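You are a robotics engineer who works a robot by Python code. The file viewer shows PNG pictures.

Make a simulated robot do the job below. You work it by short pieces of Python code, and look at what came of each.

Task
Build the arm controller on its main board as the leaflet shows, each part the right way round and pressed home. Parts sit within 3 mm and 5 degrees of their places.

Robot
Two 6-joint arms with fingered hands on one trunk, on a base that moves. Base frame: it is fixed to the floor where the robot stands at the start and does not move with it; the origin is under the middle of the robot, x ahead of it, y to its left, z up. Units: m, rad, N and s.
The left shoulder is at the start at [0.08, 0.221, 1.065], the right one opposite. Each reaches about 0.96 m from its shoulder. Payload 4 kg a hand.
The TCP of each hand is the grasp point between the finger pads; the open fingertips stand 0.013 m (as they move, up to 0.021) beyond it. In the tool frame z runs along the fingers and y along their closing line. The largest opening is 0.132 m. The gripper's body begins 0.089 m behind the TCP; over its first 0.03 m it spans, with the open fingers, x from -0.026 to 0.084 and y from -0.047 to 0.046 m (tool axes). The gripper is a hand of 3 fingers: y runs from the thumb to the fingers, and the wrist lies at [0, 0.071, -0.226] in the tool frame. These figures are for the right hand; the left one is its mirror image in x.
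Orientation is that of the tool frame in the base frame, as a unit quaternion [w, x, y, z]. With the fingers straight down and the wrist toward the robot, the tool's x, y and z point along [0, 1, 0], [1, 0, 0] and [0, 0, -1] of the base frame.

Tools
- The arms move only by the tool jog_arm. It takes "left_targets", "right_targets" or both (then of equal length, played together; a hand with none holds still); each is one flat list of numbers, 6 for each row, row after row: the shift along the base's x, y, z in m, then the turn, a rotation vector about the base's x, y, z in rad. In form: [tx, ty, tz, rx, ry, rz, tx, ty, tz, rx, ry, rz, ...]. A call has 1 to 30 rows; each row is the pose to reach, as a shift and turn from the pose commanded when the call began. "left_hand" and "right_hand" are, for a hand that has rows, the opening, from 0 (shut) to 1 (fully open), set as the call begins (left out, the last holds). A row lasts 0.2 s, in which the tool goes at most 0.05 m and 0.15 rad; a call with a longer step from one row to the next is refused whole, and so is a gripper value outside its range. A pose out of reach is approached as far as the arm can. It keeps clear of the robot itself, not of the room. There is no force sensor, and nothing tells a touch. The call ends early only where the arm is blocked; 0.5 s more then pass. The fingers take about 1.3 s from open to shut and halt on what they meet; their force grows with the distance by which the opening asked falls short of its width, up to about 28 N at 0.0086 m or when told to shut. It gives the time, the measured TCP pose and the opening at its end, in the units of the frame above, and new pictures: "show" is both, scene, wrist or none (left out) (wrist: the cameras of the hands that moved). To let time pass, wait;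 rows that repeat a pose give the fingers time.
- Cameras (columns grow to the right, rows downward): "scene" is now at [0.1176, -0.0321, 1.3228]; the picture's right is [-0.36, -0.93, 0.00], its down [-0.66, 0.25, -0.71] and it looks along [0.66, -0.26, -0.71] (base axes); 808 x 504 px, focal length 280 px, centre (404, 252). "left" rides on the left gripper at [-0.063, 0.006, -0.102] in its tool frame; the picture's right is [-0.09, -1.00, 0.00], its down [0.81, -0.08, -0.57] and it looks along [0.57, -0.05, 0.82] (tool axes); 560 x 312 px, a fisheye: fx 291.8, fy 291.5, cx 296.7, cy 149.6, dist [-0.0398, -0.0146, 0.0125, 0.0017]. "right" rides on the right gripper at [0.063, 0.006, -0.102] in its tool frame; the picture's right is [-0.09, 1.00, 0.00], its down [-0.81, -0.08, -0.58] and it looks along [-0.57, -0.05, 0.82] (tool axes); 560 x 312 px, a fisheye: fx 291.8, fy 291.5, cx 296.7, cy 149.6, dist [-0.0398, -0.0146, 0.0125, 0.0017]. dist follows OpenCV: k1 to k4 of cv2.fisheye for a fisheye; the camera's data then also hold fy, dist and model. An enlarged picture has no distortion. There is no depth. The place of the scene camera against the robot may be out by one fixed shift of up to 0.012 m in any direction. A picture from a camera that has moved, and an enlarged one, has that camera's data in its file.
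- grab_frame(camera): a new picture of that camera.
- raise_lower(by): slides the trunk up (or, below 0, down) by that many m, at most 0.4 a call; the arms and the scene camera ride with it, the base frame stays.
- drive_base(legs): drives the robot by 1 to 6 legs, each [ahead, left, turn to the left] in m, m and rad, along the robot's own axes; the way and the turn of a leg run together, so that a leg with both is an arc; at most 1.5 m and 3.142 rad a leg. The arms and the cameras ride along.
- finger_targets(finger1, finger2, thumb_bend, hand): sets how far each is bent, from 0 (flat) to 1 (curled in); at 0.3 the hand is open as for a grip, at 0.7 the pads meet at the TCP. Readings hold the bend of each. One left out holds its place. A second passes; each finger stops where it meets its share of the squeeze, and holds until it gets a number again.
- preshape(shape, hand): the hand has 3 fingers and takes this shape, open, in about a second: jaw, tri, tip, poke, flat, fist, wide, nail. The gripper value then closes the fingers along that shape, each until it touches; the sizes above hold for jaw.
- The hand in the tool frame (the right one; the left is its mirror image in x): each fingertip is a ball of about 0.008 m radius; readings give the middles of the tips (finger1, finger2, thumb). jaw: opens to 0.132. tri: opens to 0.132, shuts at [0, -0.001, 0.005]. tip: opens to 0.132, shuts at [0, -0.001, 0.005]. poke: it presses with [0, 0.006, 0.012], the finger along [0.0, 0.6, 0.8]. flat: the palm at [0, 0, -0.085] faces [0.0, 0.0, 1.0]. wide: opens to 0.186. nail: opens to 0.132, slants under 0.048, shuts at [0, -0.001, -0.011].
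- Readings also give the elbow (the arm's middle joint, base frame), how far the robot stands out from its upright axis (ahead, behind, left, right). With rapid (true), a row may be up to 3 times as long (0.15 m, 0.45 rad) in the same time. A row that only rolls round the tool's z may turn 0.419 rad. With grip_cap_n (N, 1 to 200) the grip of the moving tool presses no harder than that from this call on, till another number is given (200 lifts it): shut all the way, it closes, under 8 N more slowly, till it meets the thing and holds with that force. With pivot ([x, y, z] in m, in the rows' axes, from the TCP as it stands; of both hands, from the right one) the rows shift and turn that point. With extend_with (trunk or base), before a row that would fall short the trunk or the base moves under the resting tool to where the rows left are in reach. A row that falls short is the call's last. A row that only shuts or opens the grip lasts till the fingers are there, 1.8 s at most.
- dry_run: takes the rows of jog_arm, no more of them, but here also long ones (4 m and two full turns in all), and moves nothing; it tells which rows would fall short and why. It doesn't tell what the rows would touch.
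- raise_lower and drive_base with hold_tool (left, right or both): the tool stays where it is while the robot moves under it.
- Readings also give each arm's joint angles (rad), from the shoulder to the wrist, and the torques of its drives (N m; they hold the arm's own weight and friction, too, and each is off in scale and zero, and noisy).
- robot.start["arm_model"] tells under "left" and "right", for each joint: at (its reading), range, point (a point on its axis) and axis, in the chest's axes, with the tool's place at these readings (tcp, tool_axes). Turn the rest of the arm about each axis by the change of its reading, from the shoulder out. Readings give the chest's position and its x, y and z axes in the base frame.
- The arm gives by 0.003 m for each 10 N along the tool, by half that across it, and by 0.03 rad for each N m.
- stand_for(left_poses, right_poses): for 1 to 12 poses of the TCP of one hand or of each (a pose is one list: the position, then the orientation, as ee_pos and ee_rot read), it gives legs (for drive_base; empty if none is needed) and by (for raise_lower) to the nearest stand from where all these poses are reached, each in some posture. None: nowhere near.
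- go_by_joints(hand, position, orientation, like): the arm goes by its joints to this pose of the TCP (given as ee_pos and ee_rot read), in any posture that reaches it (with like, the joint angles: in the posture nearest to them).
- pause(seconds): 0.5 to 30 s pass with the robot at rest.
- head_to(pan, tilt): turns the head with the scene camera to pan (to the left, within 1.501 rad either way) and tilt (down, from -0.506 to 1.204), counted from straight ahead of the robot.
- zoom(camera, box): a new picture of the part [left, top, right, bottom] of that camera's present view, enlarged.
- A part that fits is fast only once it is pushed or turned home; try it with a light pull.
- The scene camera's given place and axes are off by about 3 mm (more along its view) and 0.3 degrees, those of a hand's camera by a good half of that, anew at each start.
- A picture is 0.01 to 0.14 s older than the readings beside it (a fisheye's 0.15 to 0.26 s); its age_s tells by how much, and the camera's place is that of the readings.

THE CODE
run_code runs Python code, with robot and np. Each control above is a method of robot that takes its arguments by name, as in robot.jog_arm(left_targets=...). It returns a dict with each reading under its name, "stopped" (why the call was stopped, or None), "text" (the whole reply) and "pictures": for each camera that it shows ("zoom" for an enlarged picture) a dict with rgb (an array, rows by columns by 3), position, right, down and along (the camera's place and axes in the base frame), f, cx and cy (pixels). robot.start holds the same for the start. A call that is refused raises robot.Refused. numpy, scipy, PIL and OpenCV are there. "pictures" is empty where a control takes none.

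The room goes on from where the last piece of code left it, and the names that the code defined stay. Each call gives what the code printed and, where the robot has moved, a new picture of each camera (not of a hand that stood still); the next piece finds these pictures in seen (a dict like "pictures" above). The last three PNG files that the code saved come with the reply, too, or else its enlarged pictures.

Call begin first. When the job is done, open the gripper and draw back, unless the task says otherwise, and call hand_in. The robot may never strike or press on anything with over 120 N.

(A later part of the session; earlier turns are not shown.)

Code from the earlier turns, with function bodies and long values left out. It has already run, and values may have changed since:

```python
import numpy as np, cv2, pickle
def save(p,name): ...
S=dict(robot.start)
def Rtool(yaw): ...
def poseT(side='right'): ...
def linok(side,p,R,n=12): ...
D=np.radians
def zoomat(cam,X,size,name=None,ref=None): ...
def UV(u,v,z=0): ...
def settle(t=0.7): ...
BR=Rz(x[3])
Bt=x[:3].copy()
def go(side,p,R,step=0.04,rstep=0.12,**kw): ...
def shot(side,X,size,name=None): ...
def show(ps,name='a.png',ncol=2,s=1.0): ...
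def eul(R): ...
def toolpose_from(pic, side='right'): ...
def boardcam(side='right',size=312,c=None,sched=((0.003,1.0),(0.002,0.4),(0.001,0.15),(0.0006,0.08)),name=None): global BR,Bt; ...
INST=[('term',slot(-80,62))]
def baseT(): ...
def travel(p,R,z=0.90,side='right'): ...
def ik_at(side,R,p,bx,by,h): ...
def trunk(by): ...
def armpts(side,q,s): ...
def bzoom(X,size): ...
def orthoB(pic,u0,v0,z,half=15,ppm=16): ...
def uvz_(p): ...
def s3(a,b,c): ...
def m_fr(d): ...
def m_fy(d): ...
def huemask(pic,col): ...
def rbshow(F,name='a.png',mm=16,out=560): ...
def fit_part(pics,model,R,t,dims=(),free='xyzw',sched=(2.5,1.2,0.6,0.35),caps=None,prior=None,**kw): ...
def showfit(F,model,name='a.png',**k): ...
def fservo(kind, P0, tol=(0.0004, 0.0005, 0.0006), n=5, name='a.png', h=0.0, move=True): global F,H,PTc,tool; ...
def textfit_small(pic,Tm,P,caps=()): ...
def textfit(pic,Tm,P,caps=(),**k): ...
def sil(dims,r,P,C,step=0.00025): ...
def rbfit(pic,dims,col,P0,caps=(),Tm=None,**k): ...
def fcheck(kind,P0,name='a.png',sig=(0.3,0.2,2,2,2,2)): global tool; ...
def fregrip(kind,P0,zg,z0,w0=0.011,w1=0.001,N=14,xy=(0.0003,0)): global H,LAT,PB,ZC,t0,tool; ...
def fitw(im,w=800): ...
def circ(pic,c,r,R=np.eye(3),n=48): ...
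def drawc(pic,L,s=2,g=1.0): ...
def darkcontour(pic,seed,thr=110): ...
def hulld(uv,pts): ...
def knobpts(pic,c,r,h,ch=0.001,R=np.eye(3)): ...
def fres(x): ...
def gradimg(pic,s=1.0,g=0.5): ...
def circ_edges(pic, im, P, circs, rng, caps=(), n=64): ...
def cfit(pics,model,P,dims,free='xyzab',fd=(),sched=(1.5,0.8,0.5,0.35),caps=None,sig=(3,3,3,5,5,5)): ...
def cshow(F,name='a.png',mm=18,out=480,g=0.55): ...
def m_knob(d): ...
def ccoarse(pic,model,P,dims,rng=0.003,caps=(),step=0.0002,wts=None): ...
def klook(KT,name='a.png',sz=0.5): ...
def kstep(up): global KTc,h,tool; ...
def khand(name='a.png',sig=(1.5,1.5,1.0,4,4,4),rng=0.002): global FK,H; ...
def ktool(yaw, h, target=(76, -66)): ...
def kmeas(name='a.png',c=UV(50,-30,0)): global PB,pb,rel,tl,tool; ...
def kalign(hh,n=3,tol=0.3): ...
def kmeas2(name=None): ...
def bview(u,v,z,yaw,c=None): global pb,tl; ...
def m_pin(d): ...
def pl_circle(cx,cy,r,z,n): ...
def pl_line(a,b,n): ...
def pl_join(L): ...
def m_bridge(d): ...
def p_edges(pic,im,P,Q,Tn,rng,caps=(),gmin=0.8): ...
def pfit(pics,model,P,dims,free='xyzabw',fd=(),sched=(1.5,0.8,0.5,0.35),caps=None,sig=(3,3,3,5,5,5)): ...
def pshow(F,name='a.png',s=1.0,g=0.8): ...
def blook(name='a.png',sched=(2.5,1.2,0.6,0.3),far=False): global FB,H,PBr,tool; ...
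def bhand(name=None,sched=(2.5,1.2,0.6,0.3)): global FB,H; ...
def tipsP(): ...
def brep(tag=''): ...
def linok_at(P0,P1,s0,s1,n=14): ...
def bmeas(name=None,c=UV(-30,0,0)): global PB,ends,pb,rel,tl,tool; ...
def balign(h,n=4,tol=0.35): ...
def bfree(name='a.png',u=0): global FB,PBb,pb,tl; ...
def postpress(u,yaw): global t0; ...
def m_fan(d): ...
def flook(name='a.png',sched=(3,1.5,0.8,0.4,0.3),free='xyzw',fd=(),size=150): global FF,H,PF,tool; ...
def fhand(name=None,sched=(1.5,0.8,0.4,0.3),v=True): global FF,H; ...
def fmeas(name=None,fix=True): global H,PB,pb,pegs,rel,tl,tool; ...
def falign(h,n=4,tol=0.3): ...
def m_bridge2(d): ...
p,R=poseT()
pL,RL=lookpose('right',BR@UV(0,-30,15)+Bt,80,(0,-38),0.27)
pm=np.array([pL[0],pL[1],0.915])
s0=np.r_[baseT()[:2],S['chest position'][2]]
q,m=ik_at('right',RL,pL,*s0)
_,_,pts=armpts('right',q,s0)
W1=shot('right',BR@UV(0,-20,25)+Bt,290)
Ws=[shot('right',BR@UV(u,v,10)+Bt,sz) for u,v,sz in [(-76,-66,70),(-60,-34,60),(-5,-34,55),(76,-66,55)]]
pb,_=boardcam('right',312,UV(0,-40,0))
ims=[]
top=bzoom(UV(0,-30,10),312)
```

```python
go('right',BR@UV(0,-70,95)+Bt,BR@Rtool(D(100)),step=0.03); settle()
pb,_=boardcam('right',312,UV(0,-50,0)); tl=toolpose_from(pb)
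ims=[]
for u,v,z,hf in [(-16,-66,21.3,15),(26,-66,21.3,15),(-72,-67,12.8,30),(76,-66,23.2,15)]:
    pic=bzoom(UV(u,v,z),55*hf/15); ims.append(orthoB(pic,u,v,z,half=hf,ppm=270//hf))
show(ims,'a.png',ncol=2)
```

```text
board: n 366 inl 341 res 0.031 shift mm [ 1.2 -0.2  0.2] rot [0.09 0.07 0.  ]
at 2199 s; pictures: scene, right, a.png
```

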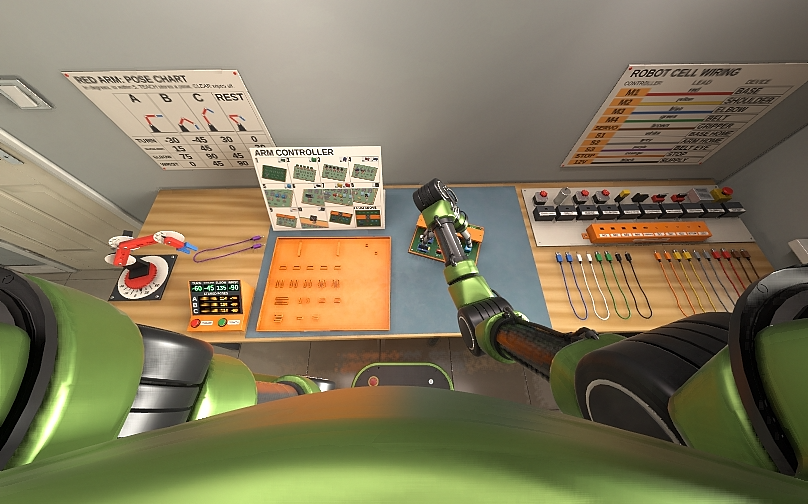

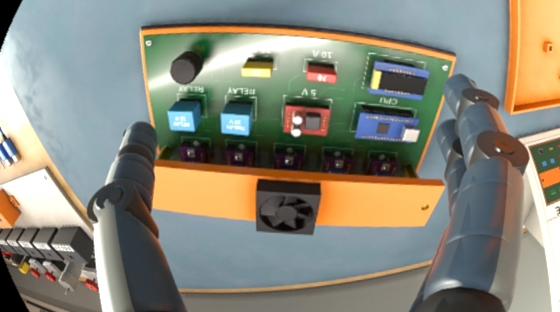

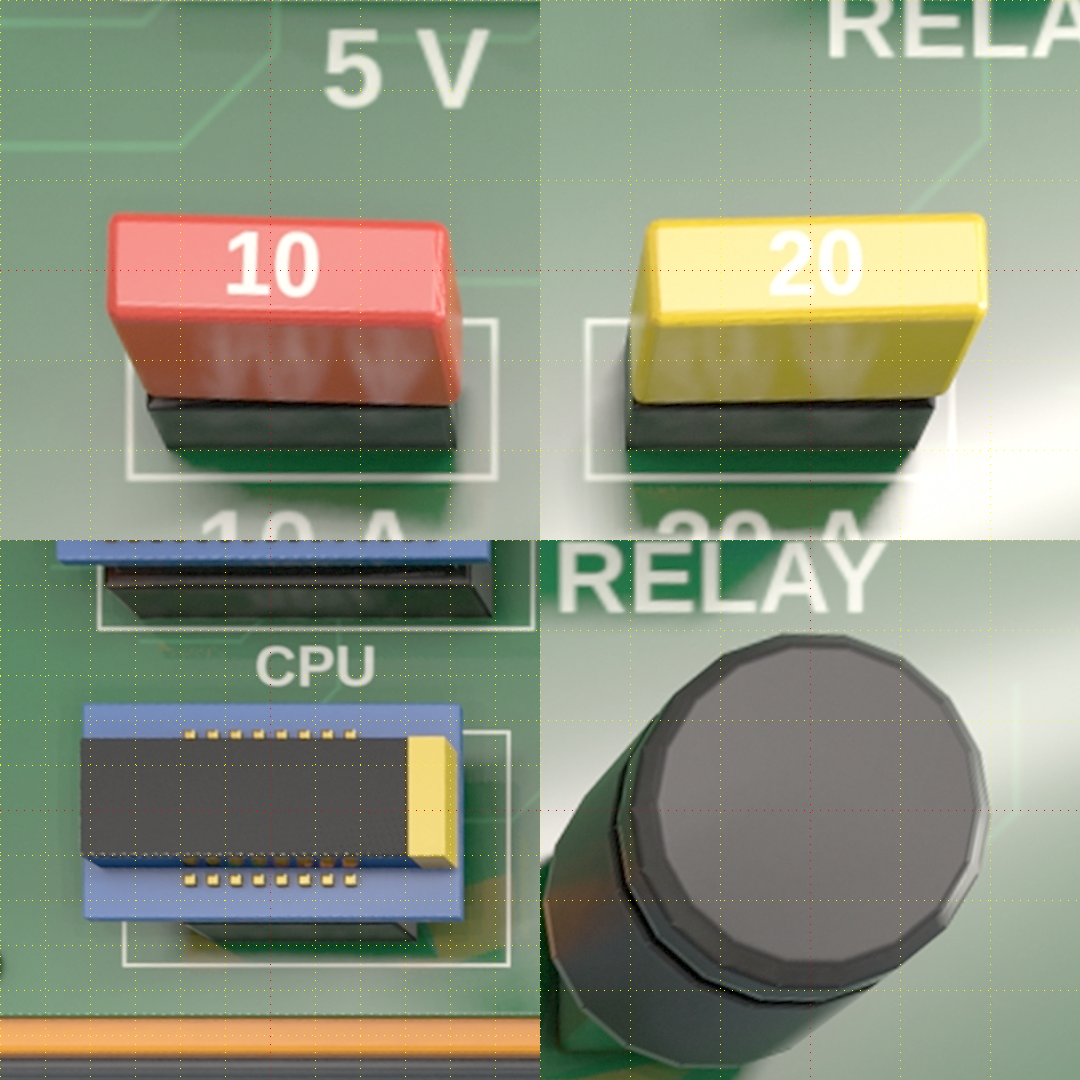

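```python
p,R=poseT(); go('right',[p[0],p[1],0.97],R,step=0.025)
pe=np.array([0.60,-0.47,0.97]); Re=Rtool(D(120)); print(linok('right',pe,Re)); go('right',pe,Re,step=0.03); settle(1.5)
print(poseT()[0],S['right_grip_width'],S['left_grip_width'],poseT('left')[0])
save(zoomat('scene',BR@UV(0,0,20)+Bt,105),'a.png'); save(zoomat('scene',np.array([0.66,0.15,0.79]),260),'b.png')
```

```text
Traceback (most recent call last):
  File "code333", line 1, in <module>
    p,R=poseT(); go('right',[p[0],p[1],0.97],R,step=0.025)
                 ~~^^^^^^^^^^^^^^^^^^^^^^^^^^^^^^^^^^^^^^^
  File "code31", line 11, in go
    if m<0.015: raise Halt('not reachable %.3f %s'%(m,p))
                ^^^^^^^^^^^^^^^^^^^^^^^^^^^^^^^^^^^^^^^^^
Halt: not reachable -0.086 [np.float64(0.7407948269042254), np.float64(-0.3381809048895852), 0.97]
at 2199 s; pictures: none, as the robot has not moved
```

```python
trunk(0.09); p,R=poseT(); print(p)
pe=np.array([0.62,-0.42,p[2]]); Re=Rtool(D(120)); print(linok('right',pe,Re)); go('right',pe,Re,step=0.03); settle(1.5)
print(poseT()[0],S['right_grip_width'],S['left_grip_width'],poseT('left')[0])
save(zoomat('scene',BR@UV(0,0,20)+Bt,105),'a.png'); save(zoomat('scene',np.array([0.66,0.15,0.79]),260),'b.png')
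```

```text
[ 0.7417 -0.3386  0.9779]
0.10826306863288937
[ 0.6198 -0.4204  0.978 ] 0.1315 0.1314 [0.3423 0.5141 1.2824]
at 2205 s; pictures: scene, right, left, a.png, b.png
```

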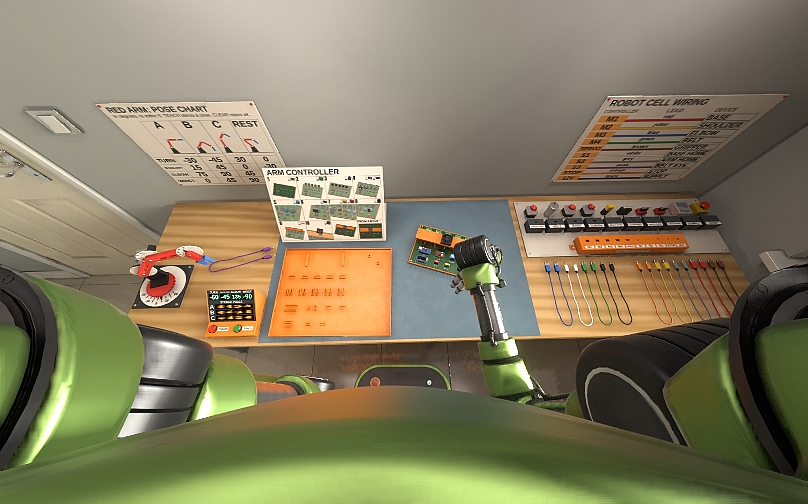

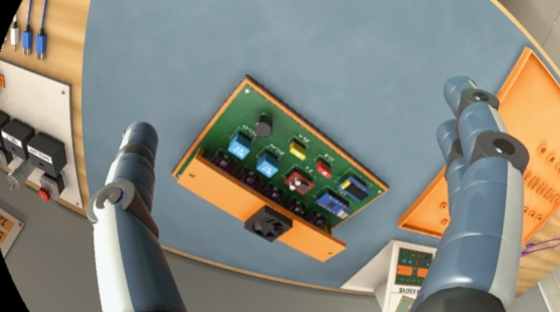

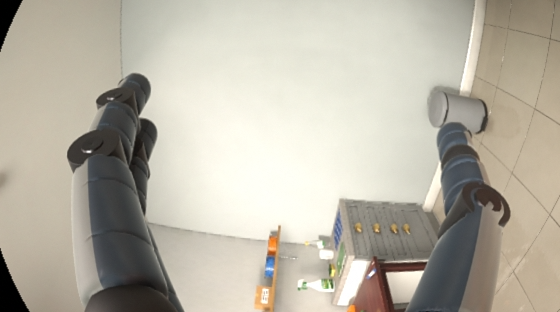

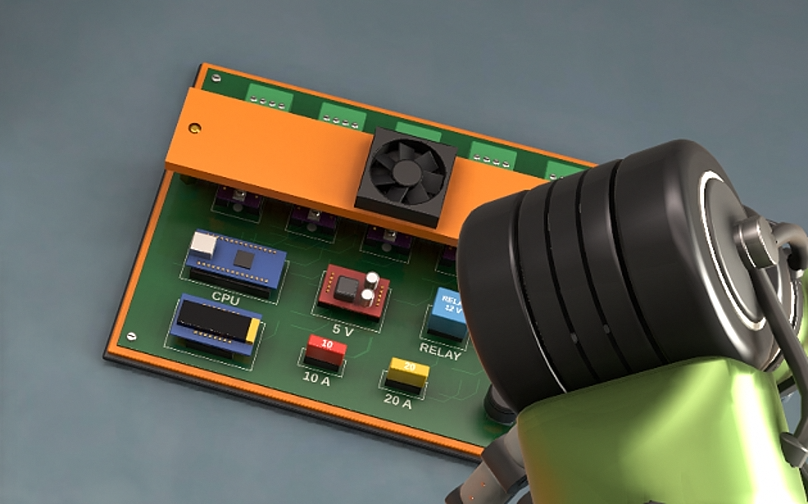

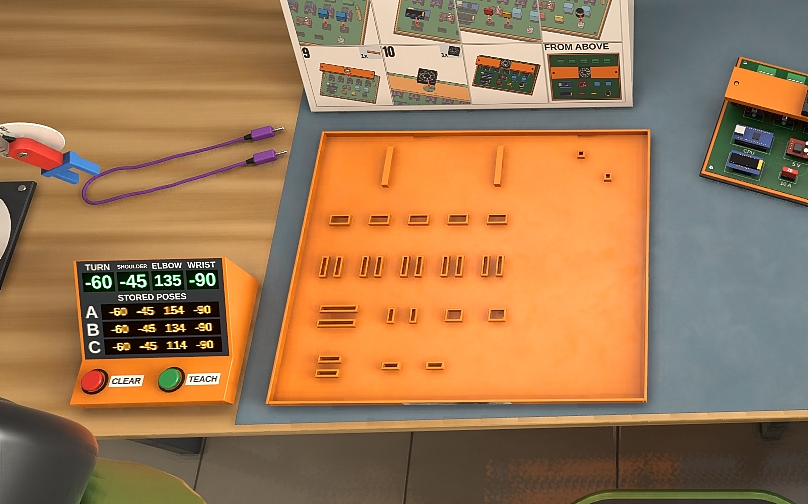

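Request:
hand_in()

```text
Handed in.
```

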